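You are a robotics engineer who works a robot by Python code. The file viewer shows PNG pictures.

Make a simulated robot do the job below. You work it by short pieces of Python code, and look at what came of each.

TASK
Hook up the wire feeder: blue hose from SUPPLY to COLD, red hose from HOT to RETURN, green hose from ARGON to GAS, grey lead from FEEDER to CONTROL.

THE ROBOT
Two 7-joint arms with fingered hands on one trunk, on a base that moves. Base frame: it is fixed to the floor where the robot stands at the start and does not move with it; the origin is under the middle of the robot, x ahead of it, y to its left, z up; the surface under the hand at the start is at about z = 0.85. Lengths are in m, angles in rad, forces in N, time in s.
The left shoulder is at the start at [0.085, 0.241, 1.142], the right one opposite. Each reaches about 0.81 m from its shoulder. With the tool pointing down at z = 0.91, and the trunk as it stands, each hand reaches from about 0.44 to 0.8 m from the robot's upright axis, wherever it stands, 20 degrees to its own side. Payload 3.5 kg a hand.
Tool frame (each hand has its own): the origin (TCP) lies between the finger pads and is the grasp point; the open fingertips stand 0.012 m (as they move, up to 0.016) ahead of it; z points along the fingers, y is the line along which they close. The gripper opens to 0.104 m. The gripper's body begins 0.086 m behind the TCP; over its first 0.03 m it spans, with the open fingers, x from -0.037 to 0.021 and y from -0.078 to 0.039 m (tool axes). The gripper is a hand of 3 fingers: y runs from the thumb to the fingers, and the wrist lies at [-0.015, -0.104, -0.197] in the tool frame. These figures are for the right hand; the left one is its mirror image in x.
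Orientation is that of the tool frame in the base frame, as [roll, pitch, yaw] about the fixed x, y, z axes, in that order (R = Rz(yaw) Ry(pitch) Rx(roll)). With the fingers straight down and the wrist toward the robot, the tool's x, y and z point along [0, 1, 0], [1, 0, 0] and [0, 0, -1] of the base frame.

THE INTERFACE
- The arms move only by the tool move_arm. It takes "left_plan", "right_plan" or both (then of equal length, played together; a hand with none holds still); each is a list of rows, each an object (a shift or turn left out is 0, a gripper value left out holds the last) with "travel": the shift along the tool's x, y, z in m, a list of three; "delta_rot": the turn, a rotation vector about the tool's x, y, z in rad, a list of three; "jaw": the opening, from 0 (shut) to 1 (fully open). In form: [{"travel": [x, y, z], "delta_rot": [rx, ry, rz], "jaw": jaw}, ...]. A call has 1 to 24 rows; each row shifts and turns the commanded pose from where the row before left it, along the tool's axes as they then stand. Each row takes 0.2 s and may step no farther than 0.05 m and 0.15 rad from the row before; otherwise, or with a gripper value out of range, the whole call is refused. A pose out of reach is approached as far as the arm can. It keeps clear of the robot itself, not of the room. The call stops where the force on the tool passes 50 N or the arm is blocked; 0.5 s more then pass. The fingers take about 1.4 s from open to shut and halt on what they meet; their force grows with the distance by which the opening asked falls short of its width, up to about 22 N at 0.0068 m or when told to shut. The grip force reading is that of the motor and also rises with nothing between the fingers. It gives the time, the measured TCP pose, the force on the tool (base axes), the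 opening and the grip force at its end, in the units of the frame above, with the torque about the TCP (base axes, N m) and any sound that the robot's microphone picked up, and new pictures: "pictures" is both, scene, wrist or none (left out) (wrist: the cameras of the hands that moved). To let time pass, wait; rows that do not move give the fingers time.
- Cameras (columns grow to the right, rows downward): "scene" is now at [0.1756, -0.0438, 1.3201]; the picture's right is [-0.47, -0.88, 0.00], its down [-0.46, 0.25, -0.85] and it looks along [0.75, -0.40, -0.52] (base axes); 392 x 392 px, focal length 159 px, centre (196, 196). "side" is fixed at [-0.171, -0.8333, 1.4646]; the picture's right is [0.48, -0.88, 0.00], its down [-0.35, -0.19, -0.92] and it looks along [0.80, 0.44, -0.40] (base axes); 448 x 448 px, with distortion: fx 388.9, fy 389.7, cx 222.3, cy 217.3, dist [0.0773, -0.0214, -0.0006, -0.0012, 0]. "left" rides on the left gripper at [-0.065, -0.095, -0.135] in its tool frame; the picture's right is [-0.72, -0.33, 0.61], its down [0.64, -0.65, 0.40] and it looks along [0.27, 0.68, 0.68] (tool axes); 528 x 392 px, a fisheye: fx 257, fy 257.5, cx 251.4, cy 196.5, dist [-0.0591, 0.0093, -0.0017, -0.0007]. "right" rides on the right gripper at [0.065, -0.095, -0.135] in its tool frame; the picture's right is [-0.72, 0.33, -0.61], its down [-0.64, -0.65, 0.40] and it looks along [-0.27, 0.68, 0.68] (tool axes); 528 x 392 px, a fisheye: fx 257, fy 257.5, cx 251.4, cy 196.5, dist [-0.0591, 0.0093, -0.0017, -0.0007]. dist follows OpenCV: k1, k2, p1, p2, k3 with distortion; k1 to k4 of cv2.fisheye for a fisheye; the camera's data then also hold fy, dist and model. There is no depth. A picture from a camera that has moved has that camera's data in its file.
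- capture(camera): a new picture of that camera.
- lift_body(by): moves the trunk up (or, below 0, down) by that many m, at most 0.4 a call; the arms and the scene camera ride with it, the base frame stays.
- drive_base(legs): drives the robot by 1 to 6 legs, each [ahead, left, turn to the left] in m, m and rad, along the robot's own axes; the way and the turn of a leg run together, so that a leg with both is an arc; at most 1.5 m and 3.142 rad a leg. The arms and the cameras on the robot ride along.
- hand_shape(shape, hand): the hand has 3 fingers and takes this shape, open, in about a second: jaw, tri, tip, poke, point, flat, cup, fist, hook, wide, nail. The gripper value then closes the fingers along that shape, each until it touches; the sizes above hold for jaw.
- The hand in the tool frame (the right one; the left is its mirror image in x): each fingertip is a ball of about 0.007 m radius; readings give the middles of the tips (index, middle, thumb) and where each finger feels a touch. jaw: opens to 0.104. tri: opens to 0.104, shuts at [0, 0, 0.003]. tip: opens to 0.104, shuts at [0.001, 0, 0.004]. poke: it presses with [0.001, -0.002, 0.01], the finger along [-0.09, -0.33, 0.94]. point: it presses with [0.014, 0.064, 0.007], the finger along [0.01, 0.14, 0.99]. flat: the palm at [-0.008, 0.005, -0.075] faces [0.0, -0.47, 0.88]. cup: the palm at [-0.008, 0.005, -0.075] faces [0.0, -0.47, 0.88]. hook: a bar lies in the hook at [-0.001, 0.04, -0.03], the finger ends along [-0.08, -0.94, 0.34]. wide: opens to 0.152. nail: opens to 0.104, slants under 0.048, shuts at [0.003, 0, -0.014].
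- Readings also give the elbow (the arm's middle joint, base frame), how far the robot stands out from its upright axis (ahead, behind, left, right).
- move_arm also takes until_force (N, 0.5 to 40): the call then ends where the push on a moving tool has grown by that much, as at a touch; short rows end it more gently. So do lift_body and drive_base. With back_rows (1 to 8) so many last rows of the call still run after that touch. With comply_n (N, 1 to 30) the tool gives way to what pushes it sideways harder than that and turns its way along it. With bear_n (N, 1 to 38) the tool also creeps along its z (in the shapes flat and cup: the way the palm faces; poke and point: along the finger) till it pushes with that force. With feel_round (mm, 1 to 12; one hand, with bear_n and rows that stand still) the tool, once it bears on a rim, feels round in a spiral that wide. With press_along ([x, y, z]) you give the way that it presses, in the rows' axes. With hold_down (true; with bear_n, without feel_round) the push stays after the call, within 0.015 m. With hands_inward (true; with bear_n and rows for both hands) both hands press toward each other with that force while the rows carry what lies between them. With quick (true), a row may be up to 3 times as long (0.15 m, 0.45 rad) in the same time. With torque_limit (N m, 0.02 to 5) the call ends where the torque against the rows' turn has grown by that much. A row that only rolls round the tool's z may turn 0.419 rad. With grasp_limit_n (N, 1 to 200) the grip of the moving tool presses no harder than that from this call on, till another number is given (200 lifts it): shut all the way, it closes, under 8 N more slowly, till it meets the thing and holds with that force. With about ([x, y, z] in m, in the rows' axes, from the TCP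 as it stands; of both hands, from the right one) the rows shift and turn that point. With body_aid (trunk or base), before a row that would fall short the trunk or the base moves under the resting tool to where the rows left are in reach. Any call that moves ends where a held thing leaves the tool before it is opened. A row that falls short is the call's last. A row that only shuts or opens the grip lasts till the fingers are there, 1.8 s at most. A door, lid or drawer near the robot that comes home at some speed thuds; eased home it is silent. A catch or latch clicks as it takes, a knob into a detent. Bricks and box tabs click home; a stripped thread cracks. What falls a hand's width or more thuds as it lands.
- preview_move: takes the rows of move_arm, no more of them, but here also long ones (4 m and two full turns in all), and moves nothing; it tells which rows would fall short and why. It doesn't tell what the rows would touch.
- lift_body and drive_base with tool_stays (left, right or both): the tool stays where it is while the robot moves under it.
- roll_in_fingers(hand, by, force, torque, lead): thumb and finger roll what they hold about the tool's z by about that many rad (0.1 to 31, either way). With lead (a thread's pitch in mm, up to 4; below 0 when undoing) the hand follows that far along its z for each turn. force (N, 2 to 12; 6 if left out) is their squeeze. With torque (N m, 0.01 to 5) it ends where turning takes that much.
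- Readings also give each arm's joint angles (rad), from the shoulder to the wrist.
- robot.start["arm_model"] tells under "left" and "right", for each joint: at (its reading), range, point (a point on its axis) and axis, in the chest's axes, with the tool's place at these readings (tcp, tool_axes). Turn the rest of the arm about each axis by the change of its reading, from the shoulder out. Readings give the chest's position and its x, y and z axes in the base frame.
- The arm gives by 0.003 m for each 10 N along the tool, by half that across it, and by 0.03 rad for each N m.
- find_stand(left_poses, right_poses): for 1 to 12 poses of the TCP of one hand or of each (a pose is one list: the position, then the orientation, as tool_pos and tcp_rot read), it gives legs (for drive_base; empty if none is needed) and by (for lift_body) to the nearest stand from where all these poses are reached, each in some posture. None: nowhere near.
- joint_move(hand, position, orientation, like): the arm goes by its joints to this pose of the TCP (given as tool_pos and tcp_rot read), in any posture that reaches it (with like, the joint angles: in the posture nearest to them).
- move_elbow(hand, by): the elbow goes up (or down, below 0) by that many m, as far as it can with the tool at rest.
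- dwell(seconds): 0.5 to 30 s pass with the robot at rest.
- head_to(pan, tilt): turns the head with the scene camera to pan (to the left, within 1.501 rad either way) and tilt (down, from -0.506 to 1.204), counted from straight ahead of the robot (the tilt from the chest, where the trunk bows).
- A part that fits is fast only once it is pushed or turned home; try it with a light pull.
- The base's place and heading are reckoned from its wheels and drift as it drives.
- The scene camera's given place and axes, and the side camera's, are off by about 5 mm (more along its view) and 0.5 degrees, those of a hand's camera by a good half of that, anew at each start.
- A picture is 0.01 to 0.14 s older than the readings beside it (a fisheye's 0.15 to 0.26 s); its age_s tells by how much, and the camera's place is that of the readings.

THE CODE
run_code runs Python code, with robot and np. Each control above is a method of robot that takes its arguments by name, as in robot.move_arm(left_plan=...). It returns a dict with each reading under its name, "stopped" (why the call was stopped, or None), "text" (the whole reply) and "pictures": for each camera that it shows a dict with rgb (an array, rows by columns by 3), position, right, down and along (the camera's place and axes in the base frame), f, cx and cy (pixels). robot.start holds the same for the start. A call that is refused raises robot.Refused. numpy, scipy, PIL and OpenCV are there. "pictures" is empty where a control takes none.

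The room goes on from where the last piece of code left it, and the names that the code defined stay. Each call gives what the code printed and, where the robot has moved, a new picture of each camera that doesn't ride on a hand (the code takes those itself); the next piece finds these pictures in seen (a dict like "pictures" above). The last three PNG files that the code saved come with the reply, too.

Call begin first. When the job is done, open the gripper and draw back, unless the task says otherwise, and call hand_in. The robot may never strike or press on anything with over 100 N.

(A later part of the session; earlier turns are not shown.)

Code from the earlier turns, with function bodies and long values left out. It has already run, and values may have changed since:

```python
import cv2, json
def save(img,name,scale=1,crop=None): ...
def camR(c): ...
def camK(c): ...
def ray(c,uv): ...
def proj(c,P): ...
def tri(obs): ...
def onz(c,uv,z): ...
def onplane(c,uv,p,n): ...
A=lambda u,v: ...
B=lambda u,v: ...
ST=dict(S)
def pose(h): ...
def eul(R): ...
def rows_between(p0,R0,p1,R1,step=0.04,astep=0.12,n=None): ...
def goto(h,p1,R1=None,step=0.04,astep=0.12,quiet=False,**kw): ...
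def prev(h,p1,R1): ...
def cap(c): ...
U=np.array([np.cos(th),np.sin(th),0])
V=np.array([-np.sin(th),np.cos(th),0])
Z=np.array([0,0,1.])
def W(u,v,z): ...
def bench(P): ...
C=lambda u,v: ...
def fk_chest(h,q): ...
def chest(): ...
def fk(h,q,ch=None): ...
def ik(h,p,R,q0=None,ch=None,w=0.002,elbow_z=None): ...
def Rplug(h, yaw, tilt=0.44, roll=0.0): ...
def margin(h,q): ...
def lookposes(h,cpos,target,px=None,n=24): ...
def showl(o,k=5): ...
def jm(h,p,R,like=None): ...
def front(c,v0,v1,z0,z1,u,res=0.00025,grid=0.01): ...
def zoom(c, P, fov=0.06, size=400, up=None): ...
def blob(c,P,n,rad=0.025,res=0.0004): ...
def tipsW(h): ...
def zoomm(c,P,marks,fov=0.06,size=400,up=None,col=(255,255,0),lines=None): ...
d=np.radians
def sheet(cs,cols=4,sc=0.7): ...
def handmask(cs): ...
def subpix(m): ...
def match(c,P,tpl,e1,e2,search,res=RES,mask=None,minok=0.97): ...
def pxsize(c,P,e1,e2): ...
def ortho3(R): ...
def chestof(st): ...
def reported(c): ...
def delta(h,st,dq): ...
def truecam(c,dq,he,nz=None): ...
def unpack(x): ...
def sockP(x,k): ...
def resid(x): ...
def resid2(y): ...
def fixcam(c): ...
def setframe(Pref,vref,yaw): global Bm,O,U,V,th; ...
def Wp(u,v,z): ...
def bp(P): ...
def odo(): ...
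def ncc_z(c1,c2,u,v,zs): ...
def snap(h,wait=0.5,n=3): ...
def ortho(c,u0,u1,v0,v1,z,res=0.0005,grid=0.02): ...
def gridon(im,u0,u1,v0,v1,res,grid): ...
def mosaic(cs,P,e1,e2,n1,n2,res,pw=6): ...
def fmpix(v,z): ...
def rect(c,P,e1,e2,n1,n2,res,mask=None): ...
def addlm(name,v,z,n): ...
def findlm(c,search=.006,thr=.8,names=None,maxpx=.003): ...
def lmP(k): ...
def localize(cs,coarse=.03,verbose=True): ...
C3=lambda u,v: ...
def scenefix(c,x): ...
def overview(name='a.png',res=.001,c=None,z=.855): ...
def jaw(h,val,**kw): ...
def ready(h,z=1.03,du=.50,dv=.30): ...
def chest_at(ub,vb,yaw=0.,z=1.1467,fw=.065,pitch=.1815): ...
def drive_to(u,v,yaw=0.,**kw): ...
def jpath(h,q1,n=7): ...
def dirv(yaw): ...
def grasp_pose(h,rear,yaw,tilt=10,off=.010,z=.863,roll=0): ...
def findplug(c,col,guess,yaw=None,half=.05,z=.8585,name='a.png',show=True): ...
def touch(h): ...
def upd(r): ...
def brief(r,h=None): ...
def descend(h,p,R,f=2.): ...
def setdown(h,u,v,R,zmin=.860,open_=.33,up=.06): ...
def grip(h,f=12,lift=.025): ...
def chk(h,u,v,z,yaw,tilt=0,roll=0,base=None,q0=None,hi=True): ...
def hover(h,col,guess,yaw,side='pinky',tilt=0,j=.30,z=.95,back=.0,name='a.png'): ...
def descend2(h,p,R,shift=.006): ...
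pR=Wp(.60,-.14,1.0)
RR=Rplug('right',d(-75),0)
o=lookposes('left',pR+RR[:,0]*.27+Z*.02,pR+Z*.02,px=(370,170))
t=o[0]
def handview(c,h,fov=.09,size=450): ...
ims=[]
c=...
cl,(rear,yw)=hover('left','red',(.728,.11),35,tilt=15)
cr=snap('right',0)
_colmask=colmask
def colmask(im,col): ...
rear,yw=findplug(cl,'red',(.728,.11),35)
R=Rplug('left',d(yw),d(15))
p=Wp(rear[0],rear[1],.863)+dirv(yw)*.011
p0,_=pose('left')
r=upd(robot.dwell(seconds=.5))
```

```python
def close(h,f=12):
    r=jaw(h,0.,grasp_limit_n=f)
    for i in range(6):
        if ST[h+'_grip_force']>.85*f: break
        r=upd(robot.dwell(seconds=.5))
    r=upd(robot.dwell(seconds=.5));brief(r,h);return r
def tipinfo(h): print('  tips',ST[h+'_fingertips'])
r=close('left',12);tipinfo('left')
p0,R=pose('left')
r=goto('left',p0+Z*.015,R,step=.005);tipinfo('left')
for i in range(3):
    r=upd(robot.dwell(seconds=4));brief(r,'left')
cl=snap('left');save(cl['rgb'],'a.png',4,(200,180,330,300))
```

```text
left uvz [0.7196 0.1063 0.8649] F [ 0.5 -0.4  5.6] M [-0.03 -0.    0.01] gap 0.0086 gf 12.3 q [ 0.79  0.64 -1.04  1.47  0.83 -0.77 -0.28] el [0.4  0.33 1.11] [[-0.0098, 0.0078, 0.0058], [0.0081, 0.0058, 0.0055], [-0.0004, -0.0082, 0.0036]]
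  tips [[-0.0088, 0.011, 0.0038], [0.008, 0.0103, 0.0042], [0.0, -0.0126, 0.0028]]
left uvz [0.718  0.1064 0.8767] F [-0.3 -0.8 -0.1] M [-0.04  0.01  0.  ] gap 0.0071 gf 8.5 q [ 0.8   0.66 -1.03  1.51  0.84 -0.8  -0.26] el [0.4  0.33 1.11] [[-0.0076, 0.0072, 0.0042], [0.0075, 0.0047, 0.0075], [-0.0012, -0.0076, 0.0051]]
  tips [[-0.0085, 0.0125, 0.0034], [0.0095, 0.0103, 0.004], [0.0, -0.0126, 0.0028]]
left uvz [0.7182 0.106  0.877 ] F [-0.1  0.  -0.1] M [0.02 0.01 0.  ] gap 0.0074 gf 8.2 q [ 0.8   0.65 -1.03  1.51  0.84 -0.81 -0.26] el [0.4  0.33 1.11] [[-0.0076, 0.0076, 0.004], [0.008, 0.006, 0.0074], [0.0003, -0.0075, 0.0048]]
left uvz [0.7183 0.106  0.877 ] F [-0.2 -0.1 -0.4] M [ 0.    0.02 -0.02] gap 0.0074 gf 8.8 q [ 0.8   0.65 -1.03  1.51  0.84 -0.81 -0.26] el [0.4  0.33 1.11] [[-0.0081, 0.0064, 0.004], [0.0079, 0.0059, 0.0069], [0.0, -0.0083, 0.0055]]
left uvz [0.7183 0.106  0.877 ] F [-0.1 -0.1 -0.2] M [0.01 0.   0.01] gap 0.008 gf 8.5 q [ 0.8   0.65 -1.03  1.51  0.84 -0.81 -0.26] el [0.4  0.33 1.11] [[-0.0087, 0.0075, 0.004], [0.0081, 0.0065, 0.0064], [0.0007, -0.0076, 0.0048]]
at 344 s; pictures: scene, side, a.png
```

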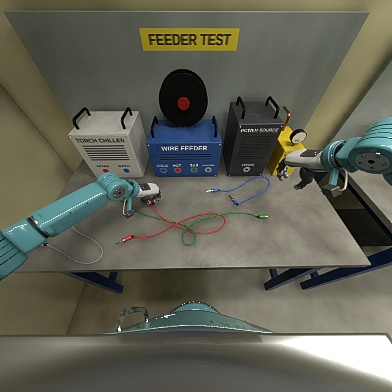

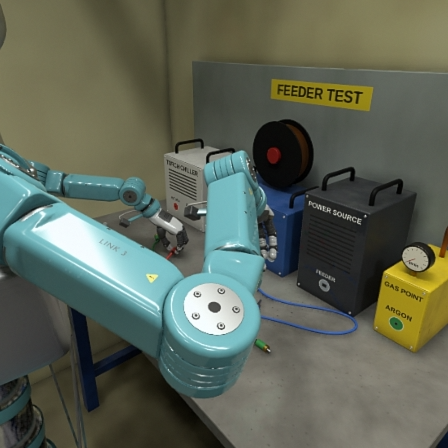

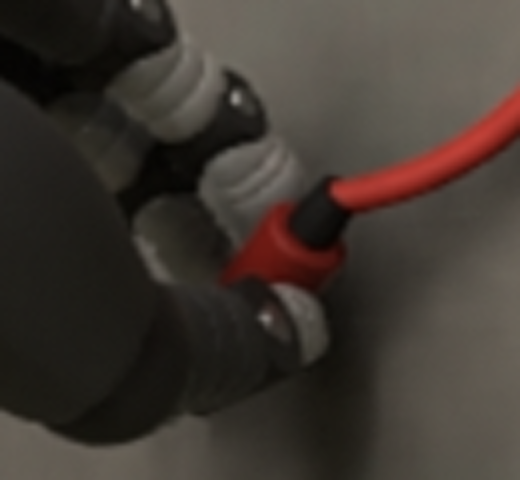

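```python
def release(h,open_=.33,up=.07):
    jaw(h,.22);jaw(h,open_);p0,R=pose(h);goto(h,p0+Z*.025,R,step=.008,quiet=True);return goto(h,p0+Z*up,R)
p0,R=pose('left');p0[2]=.861
r=goto('left',p0,R,step=.002,until_force=2.5)
r=release('left',up=.09)
upd(robot.hand_shape(shape='tip',hand='left'));jaw('left',.3)
cl,(rear,yw)=hover('left','red',(.722,.11),35,tilt=20)
R=Rplug('left',d(yw),d(20));p=Wp(rear[0],rear[1],.863)+dirv(yw)*.010
r=descend('left',p,R)
p0,_=pose('left')
r=goto('left',p0-Z*.002,R,step=.001);r=upd(robot.dwell(seconds=.5));brief(r,'left');tipinfo('left')
cl=snap('left');save(cl['rgb'],'b.png',3,(130,130,400,330))
```

```text
left uvz [0.7169 0.1054 0.8667] F [ 1.2 -0.5  1.2] M [ 0.01 -0.05 -0.01] gap 0.0084 gf 10.8 q [ 0.78  0.64 -1.03  1.48  0.83 -0.78 -0.27] el [0.4  0.32 1.11] [[-0.009, 0.007, 0.0052], [0.0071, 0.0065, 0.0077], [-0.0009, -0.0083, 0.0051]]
STOPPED stopped in row 9 (left hand): the force on the tool changed by as much as was asked; the commanded pose now li
left uvz [0.7145 0.1056 0.9539] F [ 0.6 -0.4  0.5] M [ 0.01 -0.02  0.04] gap 0.0322 gf 0.1 q [ 0.89  0.72 -0.98  1.69  0.89 -0.99 -0.19] el [0.41 0.35 1.13] 
left uvz [0.7365 0.122  0.9496] F [ 0.1 -0.1 -0.6] M [0.02 0.01 0.04] gap 0.029 gf 0.0 q [ 0.9   0.72 -0.99  1.62  0.88 -0.92 -0.3 ] el [0.41 0.34 1.14] 
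red rear [0.7094 0.1007] yaw 40.0 score 1.27
left uvz [0.7165 0.1065 0.8614] F [ 1.  -0.1 -0.2] M [-0.01 -0.    0.  ] gap 0.0293 gf 0.0 q [ 0.73  0.63 -1.01  1.54  0.6  -0.81 -0.12] el [0.39 0.32 1.09] 
STOPPED stopped in row 7 (left hand): the force on the tool changed by as much as was asked; the commanded pose now li
left uvz [0.7168 0.1083 0.8626] F [-0.6 -0.4  2.1] M [ 0.01 -0.01 -0.02] gap 0.0296 gf 0.0 q [ 0.73  0.63 -1.01  1.53  0.61 -0.8  -0.12] el [0.39 0.32 1.1 ] [[-0.002, 0.0247, 0.0131], None, [-0.0046, -0.027, 0.0122]]
left uvz [0.717  0.1085 0.8628] F [0.7 0.1 1.9] M [-0.04 -0.01  0.04] gap 0.0295 gf 0.1 q [ 0.73  0.63 -1.01  1.53  0.6  -0.8  -0.12] el [0.39 0.32 1.1 ] [[-0.0032, 0.0254, 0.0126], None, None]
  tips [[-0.0005, 0.023, 0.0039], [0.0101, -0.0035, -0.0476], [0.0003, -0.0228, 0.0026]]
at 360 s; pictures: scene, side, a.png, b.png
```

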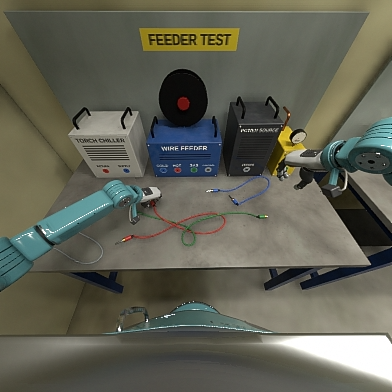

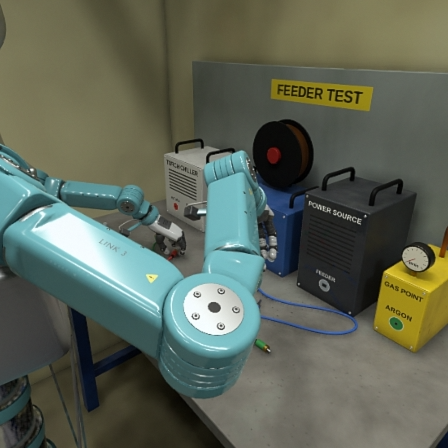

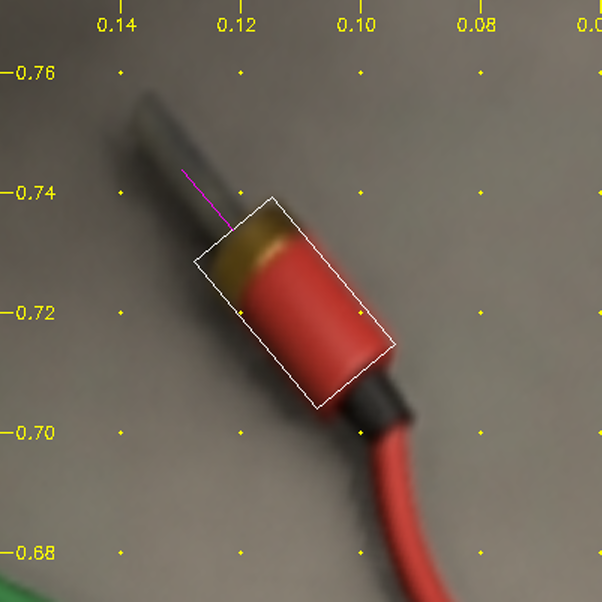

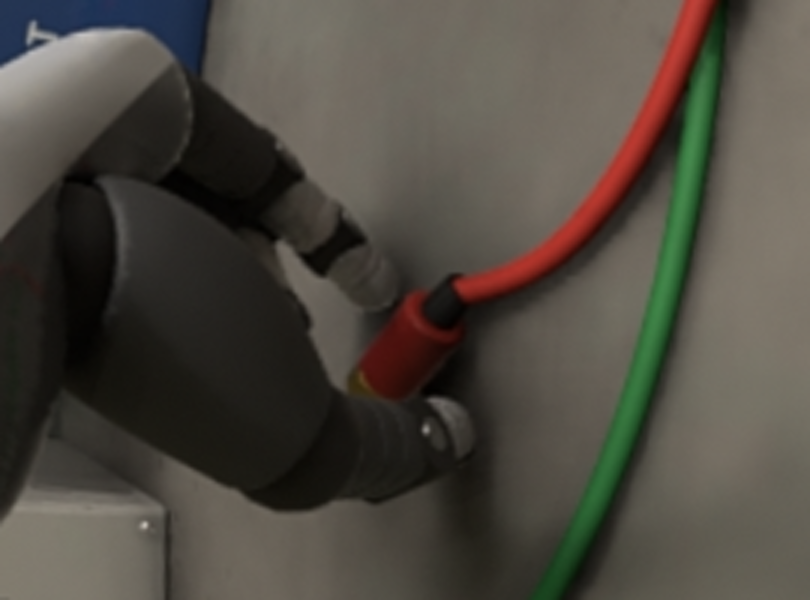

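```python
p0,_=pose('left')
r=goto('left',p0-Z*.001,R,step=.001)
r=close('left',12);tipinfo('left')
p0,_=pose('left')
r=goto('left',p0+Z*.016,R,step=.005);tipinfo('left')
ims=[snap('left')['rgb'][180:300,200:330]]
r=upd(robot.dwell(seconds=5));brief(r,'left')
ims.append(snap('left')['rgb'][180:300,200:330])
r=jaw('left',0.,grasp_limit_n=25);r=upd(robot.dwell(seconds=2));brief(r,'left')
ims.append(snap('left')['rgb'][180:300,200:330])
r=upd(robot.dwell(seconds=8));brief(r,'left');tipinfo('left')
ims.append(snap('left')['rgb'][180:300,200:330])
save(np.vstack([np.hstack(ims[:2]),np.hstack(ims[2:])]),'a.png',4)
```

```text
left uvz [0.7172 0.1071 0.8628] F [-1.1 -0.1  4.7] M [0.03 0.02 0.02] gap 0.0309 gf 0.1 q [ 0.73  0.63 -1.01  1.53  0.6  -0.8  -0.12] el [0.39 0.32 1.1 ] [[-0.003, 0.0236, 0.0113], None, [-0.0028, -0.0269, 0.0118]]
left uvz [0.7158 0.1078 0.8621] F [ 0.8 -0.6  4.6] M [-0.06 -0.02  0.  ] gap 0.007 gf 12.1 q [ 0.73  0.63 -1.01  1.53  0.61 -0.8  -0.12] el [0.39 0.32 1.1 ] [[-0.0013, 0.0087, 0.0075], None, [0.0, -0.0079, 0.0036]]
  tips [[-0.0011, 0.0108, 0.0051], [0.0087, -0.0027, -0.0528], [-0.0003, -0.0125, 0.0033]]
left uvz [0.7176 0.1078 0.8754] F [-0.3 -0.4 -0.3] M [ 0.05 -0.02 -0.03] gap 0.0062 gf 5.0 q [ 0.74  0.64 -1.    1.57  0.62 -0.83 -0.12] el [0.39 0.33 1.1 ] [[-0.0005, 0.0072, 0.0059], None, [-0.0004, -0.0082, 0.004]]
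  tips [[-0.0005, 0.0126, 0.0053], [0.0091, -0.0016, -0.058], [0.0001, -0.0142, 0.0032]]
left uvz [0.7181 0.1075 0.8754] F [-0.1 -0.  -0.2] M [-0.01 -0.01  0.  ] gap 0.0062 gf 5.4 q [ 0.74  0.64 -1.    1.57  0.62 -0.83 -0.12] el [0.39 0.33 1.1 ] [[-0.0016, 0.0065, 0.0059], None, [-0.0015, -0.0078, 0.0037]]
left uvz [0.7181 0.1075 0.8754] F [-0.1  0.1 -0.1] M [-0.02  0.   -0.02] gap 0.0066 gf 9.8 q [ 0.74  0.64 -1.    1.57  0.62 -0.83 -0.12] el [0.39 0.33 1.1 ] [[-0.0027, 0.0074, 0.0047], None, [-0.0005, -0.0083, 0.0044]]
left uvz [0.7181 0.1075 0.8754] F [-0.  -0.  -0.2] M [-0.01  0.04  0.01] gap 0.0065 gf 10.5 q [ 0.74  0.64 -1.    1.57  0.62 -0.83 -0.12] el [0.39 0.33 1.1 ] [[-0.0014, 0.0062, 0.0052], None, [-0.0011, -0.008, 0.0039]]
  tips [[-0.0002, 0.0107, 0.0047], [0.0091, -0.0016, -0.058], [-0.0012, -0.0137, 0.0031]]
at 382 s; pictures: scene, side, a.png
```

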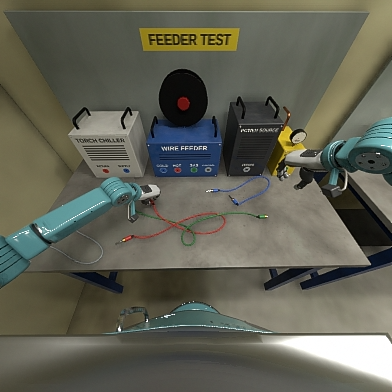

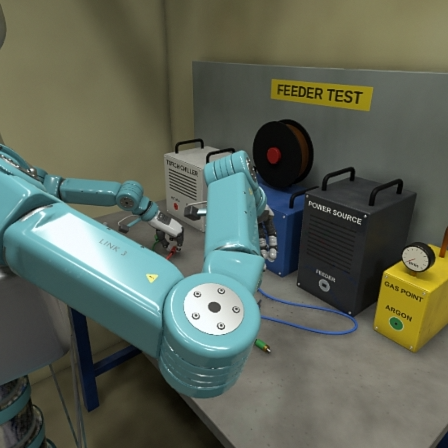

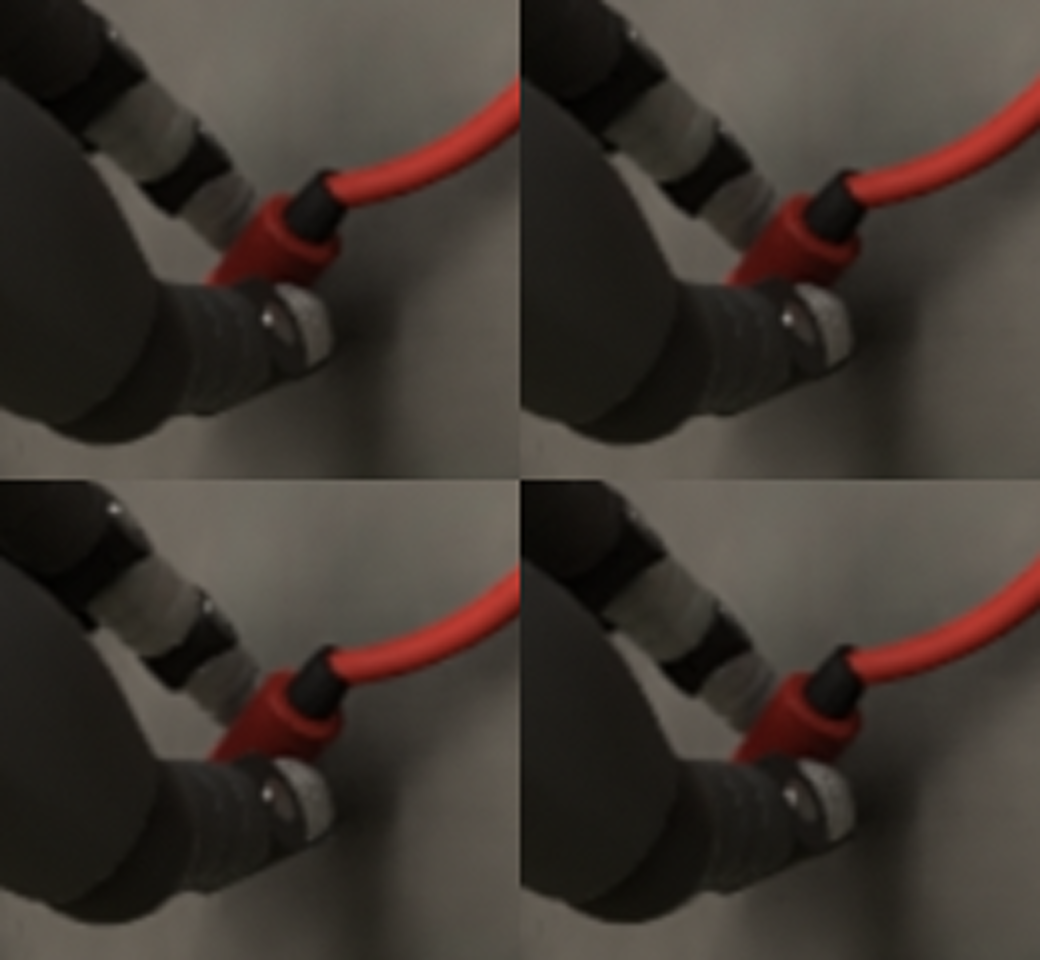

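```python
p0,R=pose('left');p0[2]=.860
r=goto('left',p0,R,step=.002,until_force=2.)
jaw('left',.22);r=jaw('left',.3);r=upd(robot.dwell(seconds=.5));brief(r,'left')
r=close('left',12);tipinfo('left')
p0,_=pose('left')
r=goto('left',p0+Z*.015,R,step=.005);tipinfo('left')
ims=[snap('left')['rgb'][180:300,200:330]]
r=jaw('left',0.,grasp_limit_n=25);r=upd(robot.dwell(seconds=2));brief(r,'left')
ims.append(snap('left')['rgb'][180:300,200:330])
r=upd(robot.dwell(seconds=8));brief(r,'left');tipinfo('left')
ims.append(snap('left')['rgb'][180:300,200:330])
save(np.hstack(ims),'a.png',3)
```

```text
left uvz [0.717  0.1058 0.8639] F [-0.2 -0.4  1.1] M [-0.04  0.    0.  ] gap 0.0052 gf 11.8 q [ 0.73  0.63 -1.01  1.54  0.6  -0.81 -0.12] el [0.39 0.33 1.1 ] [[0.0, 0.0082, 0.0048], None, [-0.0002, -0.0081, 0.0045]]
STOPPED stopped in row 8 (left hand): the force on the tool changed by as much as was asked; the commanded pose now li
left uvz [0.7172 0.1059 0.8637] F [-0.  0.  0.] M [-0.03  0.03  0.01] gap 0.0303 gf 0.0 q [ 0.73  0.63 -1.01  1.54  0.6  -0.8  -0.12] el [0.39 0.33 1.1 ] 
left uvz [0.7172 0.1059 0.8639] F [-0.3  0.3  1. ] M [ 0.01  0.01 -0.01] gap 0.0127 gf 5.3 q [ 0.73  0.63 -1.01  1.54  0.6  -0.8  -0.12] el [0.39 0.33 1.1 ] [[-0.001, 0.0078, 0.0043], None, [-0.0011, -0.0078, 0.0041]]
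  tips [[-0.0016, 0.0134, 0.0037], [0.0083, -0.0024, -0.0573], [0.0002, -0.0127, 0.0027]]
left uvz [0.7165 0.1079 0.8778] F [-0.3  0.3 -0.3] M [-0.03 -0.   -0.01] gap 0.0127 gf 6.0 q [ 0.74  0.65 -1.    1.58  0.62 -0.84 -0.12] el [0.39 0.33 1.1 ] [[-0.001, 0.0079, 0.0052], None, [-0.0014, -0.0077, 0.0042]]
  tips [[-0.0016, 0.0134, 0.0037], [0.0083, -0.0024, -0.0573], [0.0002, -0.0127, 0.0027]]
left uvz [0.7172 0.1076 0.8791] F [-0.1 -0.1 -0.2] M [0.   0.   0.01] gap 0.0101 gf 10.0 q [ 0.74  0.65 -1.    1.58  0.62 -0.84 -0.12] el [0.39 0.33 1.1 ] [[-0.0008, 0.008, 0.0051], None, [-0.0003, -0.008, 0.0051]]
left uvz [0.7172 0.1076 0.8791] F [-0.1 -0.1 -0.3] M [0.04 0.01 0.  ] gap 0.0101 gf 9.7 q [ 0.74  0.65 -1.    1.58  0.62 -0.84 -0.12] el [0.39 0.33 1.1 ] [[-0.0017, 0.0079, 0.0051], None, [-0.0021, -0.0078, 0.0054]]
  tips [[-0.0011, 0.0122, 0.0042], [0.0074, -0.0018, -0.0589], [-0.0009, -0.0125, 0.0035]]
at 405 s; pictures: scene, side, a.png
```

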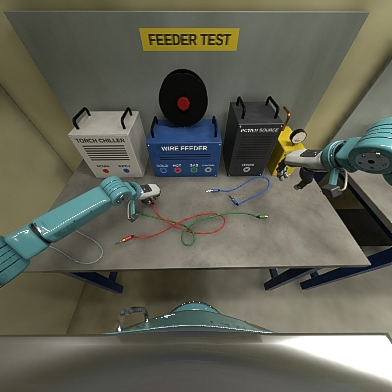

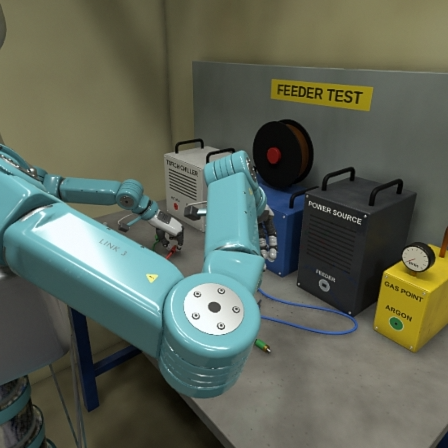

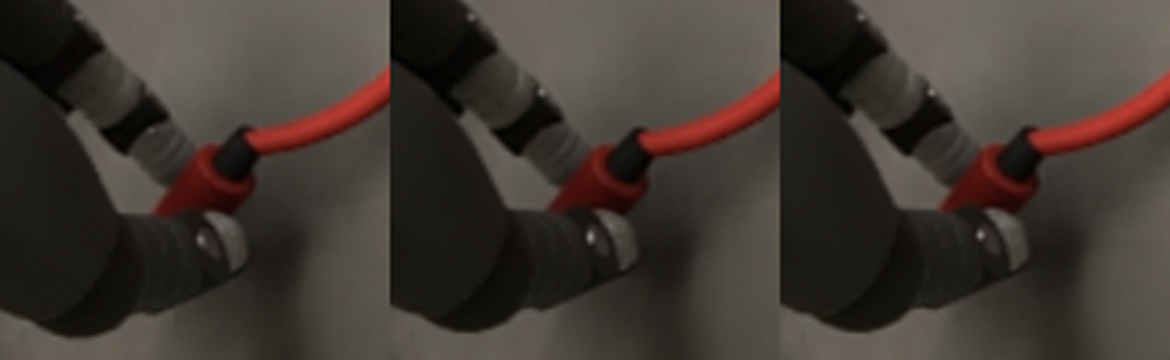

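```python
p0,R0=pose('left');p0[2]=.872
ims=[]
for tl in (20,10,4,-2,-8):
    r=goto('left',p0,Rplug('left',d(40),d(tl)),astep=.04,quiet=True)
    r=upd(robot.dwell(seconds=1.5));brief(r,'left');ims.append(snap('left',0)['rgb'][190:290,210:320])
save(np.hstack(ims),'a.png',2.6)
```

```text
left uvz [0.7187 0.108  0.8723] F [ 0.1 -0.3 -0.2] M [0.01 0.01 0.03] gap 0.0102 gf 9.8 q [ 0.75  0.64 -1.01  1.56  0.62 -0.83 -0.13] el [0.39 0.32 1.1 ] [[-0.0015, 0.0081, 0.0047], None, [-0.0017, -0.0079, 0.0046]]
left uvz [0.7152 0.1078 0.8718] F [-0.2  0.2 -0.3] M [0.01 0.02 0.01] gap 0.0102 gf 9.7 q [ 0.79  0.64 -1.    1.46  0.91 -0.82 -0.26] el [0.4  0.33 1.11] [[-0.0012, 0.0083, 0.0051], None, [-0.0014, -0.0085, 0.0051]]
left uvz [0.7164 0.1072 0.8693] F [ 0.2 -0.2 -0. ] M [-0.02  0.   -0.01] gap 0.0102 gf 10.0 q [ 0.81  0.62 -0.98  1.36  1.1  -0.83 -0.37] el [0.41 0.32 1.11] [[-0.0008, 0.0082, 0.0051], None, [-0.0006, -0.008, 0.0055]]
left uvz [0.7188 0.1075 0.8736] F [-0.1 -0.3  0.3] M [ 0.02 -0.01 -0.02] gap 0.0113 gf 9.8 q [ 0.85  0.59 -0.95  1.25  1.25 -0.9  -0.49] el [0.42 0.32 1.12] [[-0.0017, 0.0074, 0.0044], None, [-0.0018, -0.0071, 0.0049]]
left uvz [0.7168 0.1065 0.8733] F [ 0.2 -0.1  1.1] M [0.01 0.01 0.01] gap 0.0101 gf 0.0 q [ 0.86  0.56 -0.91  1.15  1.39 -0.95 -0.58] el [0.42 0.3  1.11]
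at 418 s; pictures: scene, side, a.png
```

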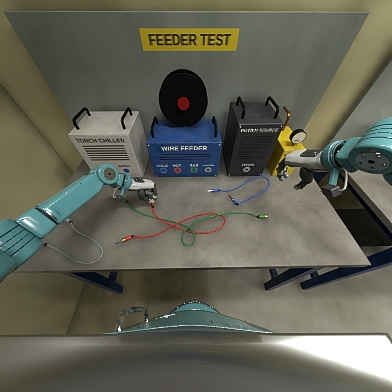

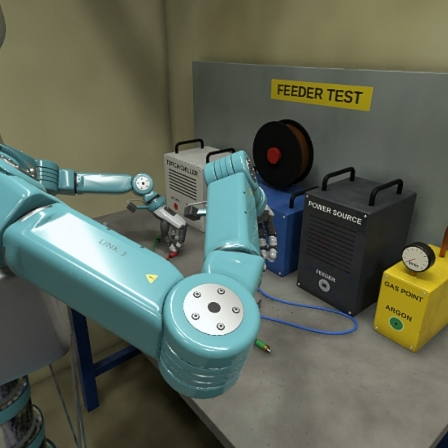

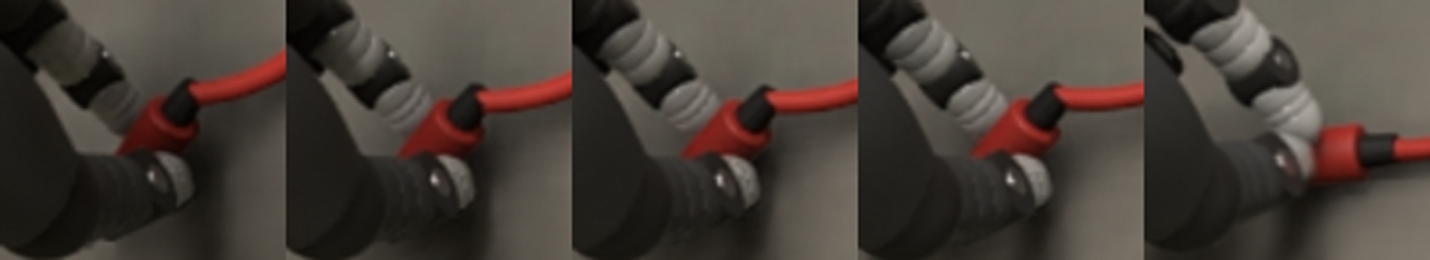

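```python
jaw('left',.3);p0,R=pose('left');r=goto('left',p0+Z*.10,R)
upd(robot.hand_shape(shape='tri',hand='left'));jaw('left',.3)
r=goto('left',Wp(.66,.24,1.05),Rplug('left',d(30),d(20)))
pR=Wp(.68,-.16,.96);RR=Rplug('right',0,0)
r=goto('right',pR,RR);jaw('right',.12)
cp_=pR+W(.04,.36,.10)
o=lookposes('left',cp_,pR+W(.04,-.03,.11),px=(365,190))
for t in o[:6]: print(round(t[0],2),'tcp',bp(t[1]),'q',t[3].round(2),'el',bp(t[4]).round(2),'wr',bp(t[5]).round(2))
```

```text
left uvz [0.7177 0.1081 0.9701] F [-0.6  0.9  0.1] M [ 0.   -0.01  0.02] gap 0.0309 gf 0.0 q [ 0.98  0.67 -0.91  1.38  1.39 -1.1  -0.36] el [0.43 0.34 1.15] 
left uvz [0.6585 0.2396 1.0536] F [-0.1 -0.  -0.5] M [ 0.04 -0.03  0.  ] gap 0.0296 gf 0.0 q [ 0.84  1.23 -0.78  1.97  1.33 -0.97 -0.52] el [0.32 0.44 1.22] 
right uvz [ 0.6797 -0.1565  0.9579] F [ 0.3 -1.2 -0.1] M [-0.05 -0.01  0.  ] gap 0.0318 gf 0.0 q [ 1.03  0.38 -0.94  1.25  1.45 -1.31 -0.98] el [ 0.46 -0.41  1.14] 
1.62 tcp [0.6691 0.0435 1.1262] q [ 0.76  0.68 -0.67  1.35 -0.65  1.37 -0.45] el [0.39 0.34 1.12] wr [0.66 0.27 1.11]
1.62 tcp [0.6869 0.0438 1.1373] q [ 0.83  0.66 -0.7   1.28 -0.6   1.38 -0.19] el [0.41 0.34 1.12] wr [0.68 0.27 1.13]
1.64 tcp [0.6547 0.0431 1.111 ] q [ 0.7   0.69 -0.65  1.38 -0.7   1.36 -0.73] el [0.38 0.34 1.11] wr [0.65 0.27 1.1 ]
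1.66 tcp [0.707  0.0439 1.1434] q [ 0.91  0.62 -0.73  1.17 -0.56  1.4   0.06] el [0.43 0.33 1.13] wr [0.7  0.27 1.13]
1.67 tcp [0.6448 0.0426 1.0925] q [ 0.65  0.68 -0.64  1.37 -0.76  1.36 -1.02] el [0.38 0.34 1.1 ] wr [0.64 0.27 1.08]
1.72 tcp [0.728 0.044 1.144] q [ 0.99  0.57 -0.77  1.03 -0.52  1.43  0.29] el [0.44 0.31 1.15] wr [0.72 0.27 1.14]
at 430 s; pictures: scene, side
```

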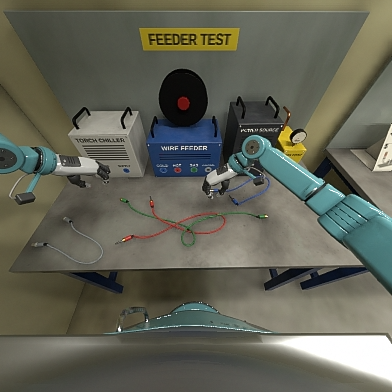

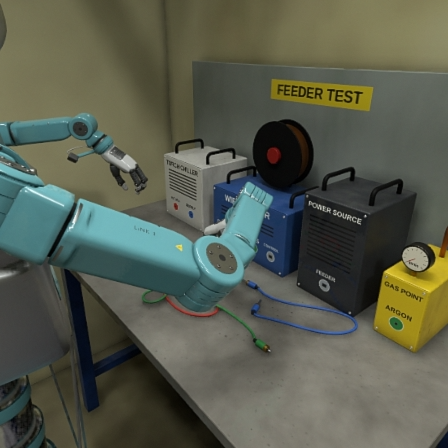

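```python
t=o[1]
r=goto('left',t[1]+V*.08,t[2]);r=goto('left',t[1],t[2])
c=snap('left',.8,6);p,R=pose('right')
res=.0004
ctr=p+Z*.12-V*.06
im,_=rect(c,ctr,U,-Z,451,751,res);im=np.clip(im.astype(float)**.7*255**.3*1.2,0,255).astype(np.uint8)
def pxp(P):
    Q=onplane(c,proj(c,P),ctr,V)-ctr;return (int(round(225+Q@U/res)),int(round(375-Q@Z/res)))
for tl,col in ((0,(255,0,0)),(8,(255,255,0)),(12,(0,255,0)),(16,(0,255,255))):
    n_=-R[:,0]*np.cos(d(tl))+R[:,2]*np.sin(d(tl));up=-R[:,2]*np.cos(d(tl))-R[:,0]*np.sin(d(tl))
    cv2.line(im,pxp(p+n_*.022),pxp(p+n_*.022+up*.26-V*.11),col,1,cv2.LINE_AA)
for z in np.arange(0,.26,.05): cv2.putText(im,'%.2f'%z,pxp(p+Z*z-V*z*.45+U*.075),0,.4,(255,255,0),1)
save(im,'a.png',1.4);save(c['rgb'],'b.png',2);print(bp(c['position'])-bp(p))
```

```text
left uvz [0.6874 0.1261 1.1356] F [-0.4  0.7 -0.8] M [-0.04 -0.01  0.01] gap 0.0296 gf 0.1 q [ 0.72  0.26  0.28  1.15  1.82 -2.   -3.02] el [0.42 0.25 1.08] 
left uvz [0.6843 0.0428 1.1374] F [-0.7 -0.1  0.5] M [ 0.02 -0.02  0.03] gap 0.0296 gf 0.0 q [ 0.67  0.17  0.13  1.29  1.82 -1.84 -3.01] el [0.41 0.22 1.06] 
[0.039  0.3582 0.1041]
at 436 s; pictures: scene, side, a.png, b.png
```

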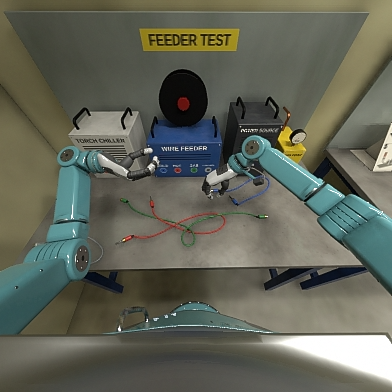

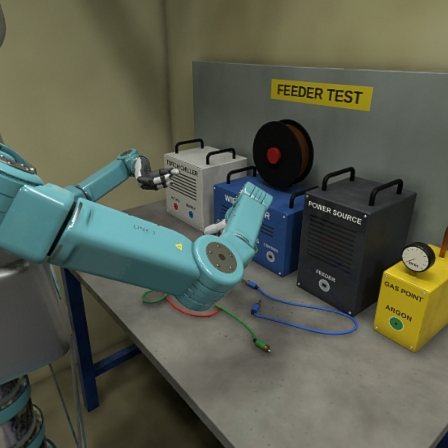

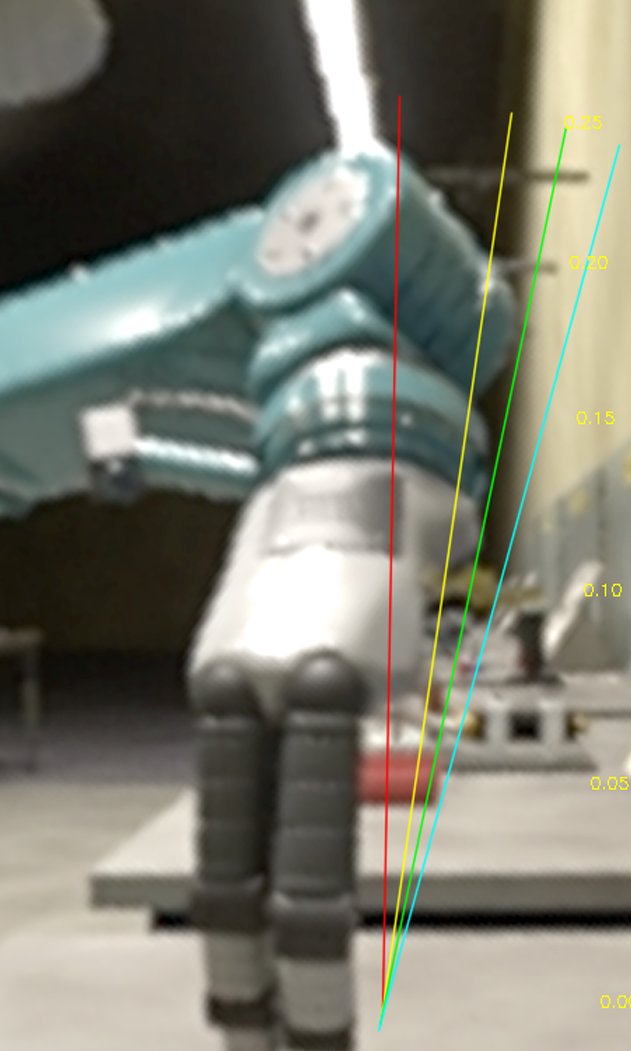

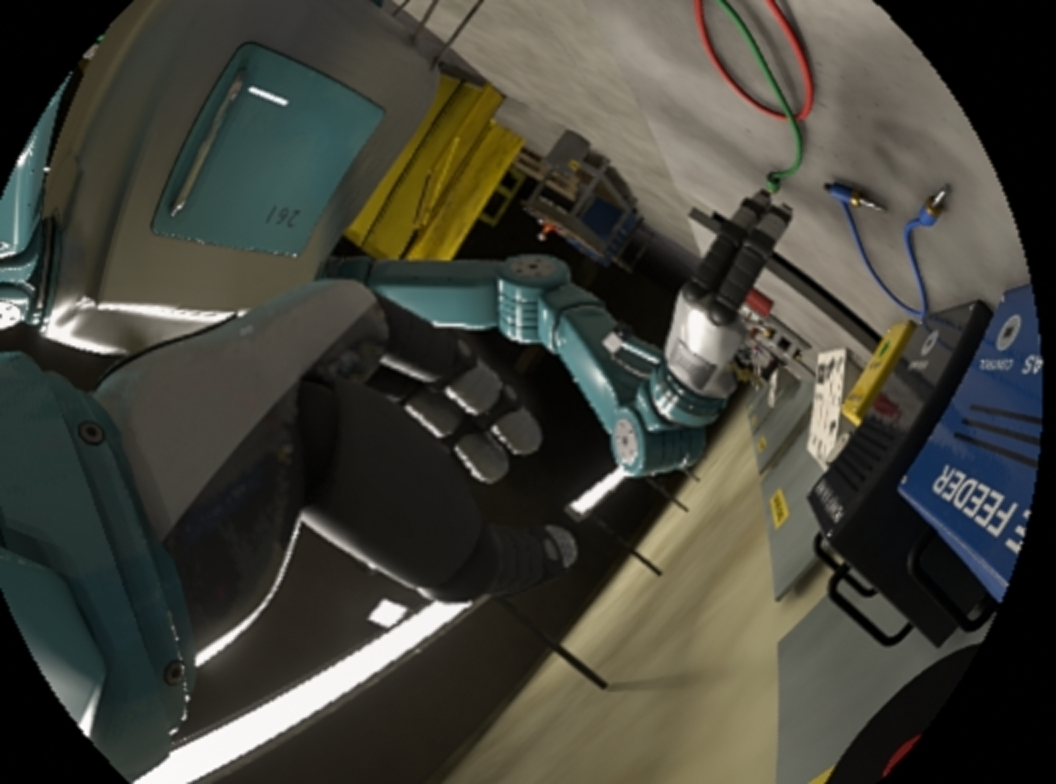

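```python
upd(robot.hand_shape(shape='jaw',hand='right'));jaw('right',.3)
r=ready('right',z=1.08,du=.46,dv=.30)
r=goto('left',t[1]+V*.08,t[2])
r=goto('left',Wp(.66,.24,1.05),Rplug('left',d(30),d(20)))
upd(robot.hand_shape(shape='jaw',hand='left'));jaw('left',.3)
cl,(rear,yw)=hover('left','red',(.722,.11),35,tilt=12)
R=Rplug('left',d(yw),d(12));p=Wp(rear[0],rear[1],.863)+dirv(yw)*.009
r=descend('left',p,R)
p0,_=pose('left');r=upd(robot.move_arm(left_plan=[{'travel':(R.T@(-Z*.0008)).tolist()},{},{}]));brief(r,'left')
r=close('left',12);tipinfo('left')
p0,_=pose('left')
r=goto('left',p0+Z*.015,R,step=.005);tipinfo('left')
r=jaw('left',0.,grasp_limit_n=25);r=upd(robot.dwell(seconds=2));brief(r,'left');tipinfo('left')
cl=snap('left');save(cl['rgb'],'b.png',4,(200,180,330,300))
```

```text
right uvz [ 0.6319 -0.3773  1.0829] F [ 0.3 -1.  -0.2] M [ 0.01  0.03 -0.04] gap 0.0309 gf 0.0 q [ 0.83  1.13 -0.66  2.17  0.96 -1.31  0.23] el [ 0.33 -0.58  1.2 ] 
left uvz [0.6865 0.1062 1.1424] F [ 0.5 -0.2 -0.1] M [ 0.01 -0.04  0.03] gap 0.0296 gf 0.0 q [ 0.74  0.2   0.3   1.18  1.78 -2.02 -3.01] el [0.42 0.24 1.08] 
{'left hand out of reach, approached as far as the arm can': 'row 3 (row 3: joint 6, 7 at its end (1 is at the shoulder); short by 0.019 m and 0.0 rad)'}
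left uvz [0.6597 0.2398 1.0466] F [-1.   0.3  0.4] M [ 0.02  0.03 -0.01] gap 0.0296 gf 0.1 q [ 0.46  0.51  0.11  1.95  0.91 -1.68 -0.87] el [0.35 0.32 1.06] 
left uvz [0.7371 0.1222 0.9479] F [-0.8  0.7  0.1] M [ 0.02 -0.02 -0.02] gap 0.0323 gf 0.0 q [ 0.61  0.25 -0.18  1.51  0.65 -1.4  -0.8 ] el [0.39 0.24 1.05] 
red rear [0.7025 0.1059] yaw 19.1 score 1.30
left uvz [0.711  0.1085 0.864 ] F [-0.6  0.5  1.9] M [-0.03  0.03 -0.05] gap 0.0304 gf 0.1 q [ 0.53  0.25 -0.22  1.33  0.81 -1.28 -1.18] el [0.38 0.23 1.04] [[-0.0104, 0.0229, 0.0122], None, None]
STOPPED stopped in row 8 (left hand): the force on the tool changed by as much as was asked; the commanded pose now li
left uvz [0.7106 0.1078 0.8646] F [0.5 0.  1.6] M [-0.05 -0.06  0.01] gap 0.0312 gf 0.0 q [ 0.53  0.25 -0.22  1.33  0.81 -1.27 -1.18] el [0.38 0.23 1.04] [[-0.0099, 0.0224, 0.0121], None, None]
left uvz [0.7114 0.1093 0.8639] F [ 0.4 -0.1  1.4] M [-0.01  0.04 -0.01] gap 0.0117 gf 12.1 q [ 0.53  0.25 -0.22  1.33  0.81 -1.28 -1.18] el [0.38 0.23 1.04] [[-0.0055, 0.0057, 0.0051], [0.0112, 0.0062, 0.0047], [-0.0008, -0.0107, 0.0036]]
  tips [[-0.0059, 0.0105, 0.0047], [0.0115, 0.0123, 0.0031], [0.0, -0.0146, 0.002]]
left uvz [0.7117 0.1088 0.878 ] F [-0.6  0.2  1. ] M [-0.01 -0.03  0.01] gap 0.0117 gf 12.3 q [ 0.54  0.26 -0.22  1.37  0.81 -1.31 -1.15] el [0.38 0.24 1.04] [[-0.0063, 0.006, 0.0043], [0.011, 0.0059, 0.0051], [-0.0002, -0.0095, 0.0049]]
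  tips [[-0.0059, 0.0105, 0.0047], [0.0115, 0.0123, 0.0031], [0.0, -0.0146, 0.002]]
left uvz [0.7117 0.1088 0.8777] F [-0.1  0.   0. ] M [ 0.01  0.02 -0.01] gap 0.0042 gf 0.1 q [ 0.54  0.26 -0.22  1.37  0.81 -1.31 -1.15] el [0.38 0.24 1.04] 
  tips [[-0.0072, -0.0011, 0.0008], [0.0112, 0.0062, 0.003], [0.0027, 0.0006, -0.0028]]
at 463 s; pictures: scene, side, a.png, b.png
```

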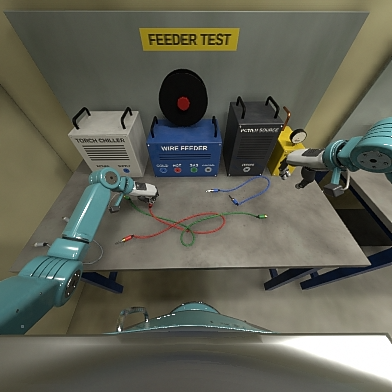

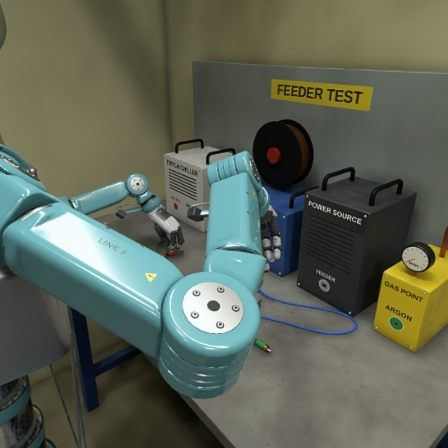

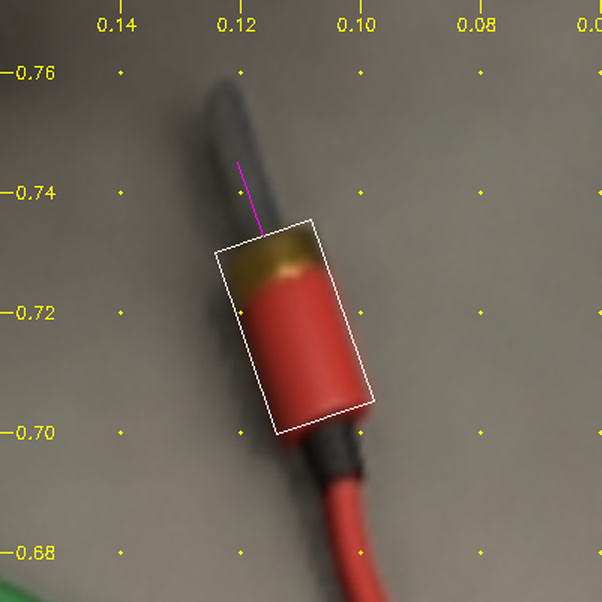

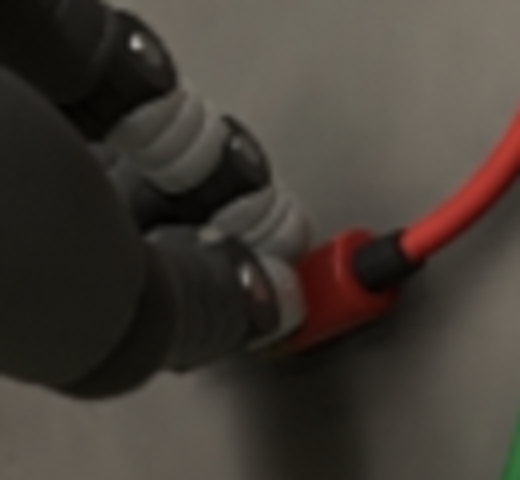

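```python
jaw('left',.3,grasp_limit_n=11);p0,R=pose('left');r=goto('left',p0+Z*.09,R)
upd(robot.hand_shape(shape='tri',hand='left'));jaw('left',.3)
r=upd(robot.move_elbow(hand='left',by=0.06))
def pick(h,col,guess,yaw,side='pinky',tilt=0,off=.013,f=11,two=False,lift=.012,c=None):
    c,(rear,yw)=hover(h,col,guess,yaw,side=side,tilt=tilt)
    R=Rplug(h,d(yw if side=='pinky' else yw-180),d(tilt));p=Wp(rear[0],rear[1],.8625)+dirv(yw)*off
    r=(descend2 if two else descend)(h,p,R)
    z=ST[h+'_tool_pos'][2]
    if z>.8642+tilt*.00015: print('TOO HIGH');return False
    close(h,f);p0,_=pose(h);goto(h,p0+Z*lift,R,step=.004);tipinfo(h)
    return True
ok=pick('left','red',(.714,.11),30)
cl=snap('left');save(cl['rgb'],'b.png',4,(200,180,330,300))
```

```text
left uvz [0.7121 0.1087 0.9692] F [-0.1  0.3  0. ] M [-0.    0.03 -0.02] gap 0.0316 gf 0.1 q [ 0.64  0.3  -0.21  1.55  0.84 -1.52 -0.98] el [0.4  0.25 1.06] 
left uvz [0.7289 0.1187 0.9485] F [-0.4  0.   0. ] M [0.02 0.01 0.  ] gap 0.03 gf 0.1 q [ 0.86  0.54 -0.65  1.3   1.22 -1.23 -0.69] el [0.43 0.31 1.12] 
red rear [0.7    0.1112] yaw 0.4 score 1.28
left uvz [0.7141 0.1109 0.8623] F [-0.2 -0.4  0.9] M [ 0.   -0.05 -0.01] gap 0.03 gf 0.0 q [ 0.94  0.34 -0.71  0.76  1.38 -1.33 -1.5 ] el [0.46 0.25 1.12] 
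STOPPED stopped in row 9 (left hand): the force on the tool changed by as much as was asked; the commanded pose now li
left uvz [0.7141 0.111  0.8622] F [0.2 0.3 0.5] M [ 0.01  0.04 -0.02] gap 0.01 gf 11.0 q [ 0.94  0.34 -0.71  0.76  1.38 -1.33 -1.5 ] el [0.46 0.25 1.12] [[-0.0094, 0.0073, 0.0028], [0.0093, 0.0057, 0.0036], [-0.0005, -0.0098, 0.0029]]
left uvz [0.7115 0.1124 0.8737] F [0.2 0.6 0.1] M [0.02 0.01 0.01] gap 0.0099 gf 11.1 q [ 0.94  0.36 -0.7   0.8   1.39 -1.36 -1.46] el [0.46 0.25 1.12] [[-0.0093, 0.0073, 0.0036], [0.0095, 0.0059, 0.0034], [0.0003, -0.0091, 0.0029]]
  tips [[-0.0098, 0.0116, 0.0042], [0.0102, 0.0105, 0.0042], [0.0003, -0.0155, 0.0031]]
at 479 s; pictures: scene, side, a.png, b.png
```

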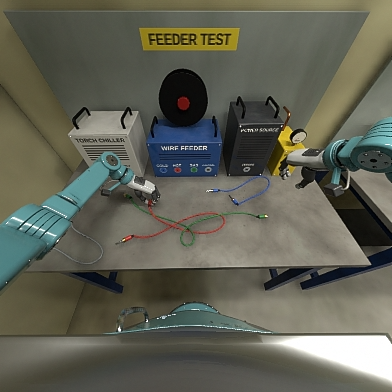

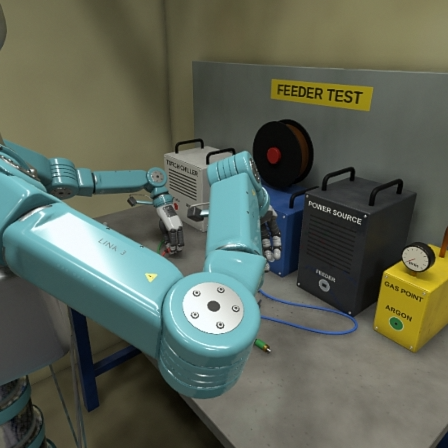

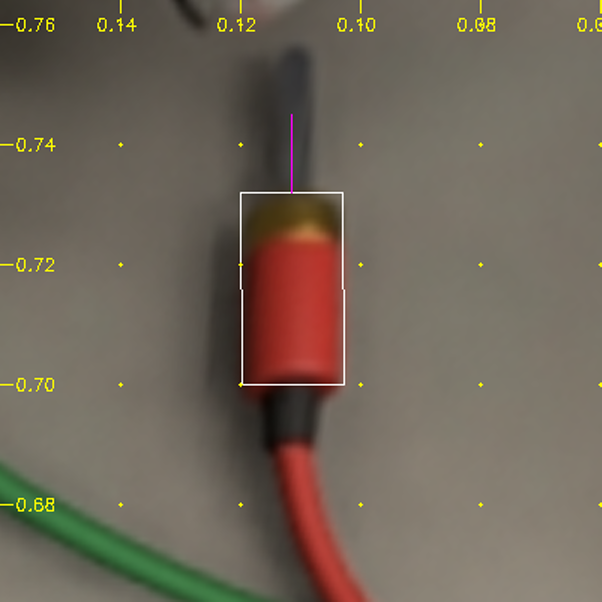

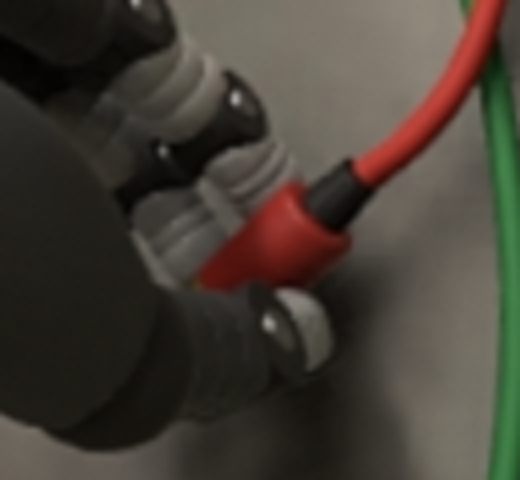

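```python
r=goto('left',Wp(.70,.115,.90),Rplug('left',d(20),0),step=.015,astep=.06)
r=goto('left',Wp(.60,.14,.905),Rplug('left',d(65),0),step=.02,astep=.06)
R=Rplug('left',d(98),0)
r=goto('left',Wp(.515,.125,.895),R,step=.02,astep=.06)
if not r['stopped']: r=setdown('left',.51,.125,R,up=.07)
r=goto('left',Wp(.58,.24,.95),Rplug('left',d(95),0))
cl=snap('left');save(cl['rgb'],'b.png',2);overview('a.png')
```

```text
left uvz [0.7017 0.1143 0.9014] F [ 0.4 -0.4  0.4] M [ 0.03 -0.02 -0.05] gap 0.0099 gf 10.7 q [ 0.78  0.51 -0.66  1.25  1.27 -1.23 -0.93] el [0.41 0.3  1.1 ] [[-0.0085, 0.0064, 0.0029], [0.009, 0.0061, 0.004], [0.0, -0.0095, 0.0025]]
left uvz [0.6006 0.1384 0.9022] F [-0.9 -0.4 -0.7] M [-0.01  0.02  0.  ] gap 0.0096 gf 10.7 q [ 0.24  0.73 -0.48  2.05  0.57 -1.15  0.28] el [0.29 0.36 1.06] [[-0.0087, 0.006, 0.0031], [0.0077, 0.0064, 0.0043], [-0.0001, -0.0087, 0.0034]]
left uvz [0.5163 0.1286 0.8966] F [0.6 0.2 0.3] M [0. 0. 0.] gap 0.0095 gf 11.1 q [-0.07  0.53 -0.5   2.36 -0.09 -1.51  0.84] el [0.21 0.31 1.02] [[-0.0083, 0.007, 0.004], [0.0075, 0.0057, 0.0043], [-0.0013, -0.0085, 0.0032]]
left uvz [0.5094 0.1236 0.8631] F [ 0.1 -0.1  0.5] M [0.02 0.02 0.02] gap 0.0081 gf 11.0 q [-0.12  0.51 -0.52  2.26 -0.15 -1.39  0.87] el [0.19 0.31 1.02] [[-0.009, 0.0069, 0.0046], [0.0081, 0.0055, 0.0048], [0.0001, -0.0096, 0.0045]]
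STOPPED stopped in row 8 (left hand): the force on the tool changed by as much as was asked; the commanded pose now li
left uvz [0.5075 0.1225 0.9349] F [-0.2 -0.7  1.5] M [ 0.01 -0.04  0.  ] gap 0.0323 gf 0.0 q [-0.02  0.49 -0.48  2.47 -0.08 -1.67  0.79] el [0.22 0.3  1.02] 
left uvz [0.5823 0.2411 0.9505] F [-0.1  0.4  0.1] M [-0.02 -0.05 -0.02] gap 0.0323 gf 0.0 q [ 0.02  0.74 -0.11  2.24  0.42 -1.41  0.6 ] el [0.24 0.37 1.07]
at 496 s; pictures: scene, side, b.png, a.png
```

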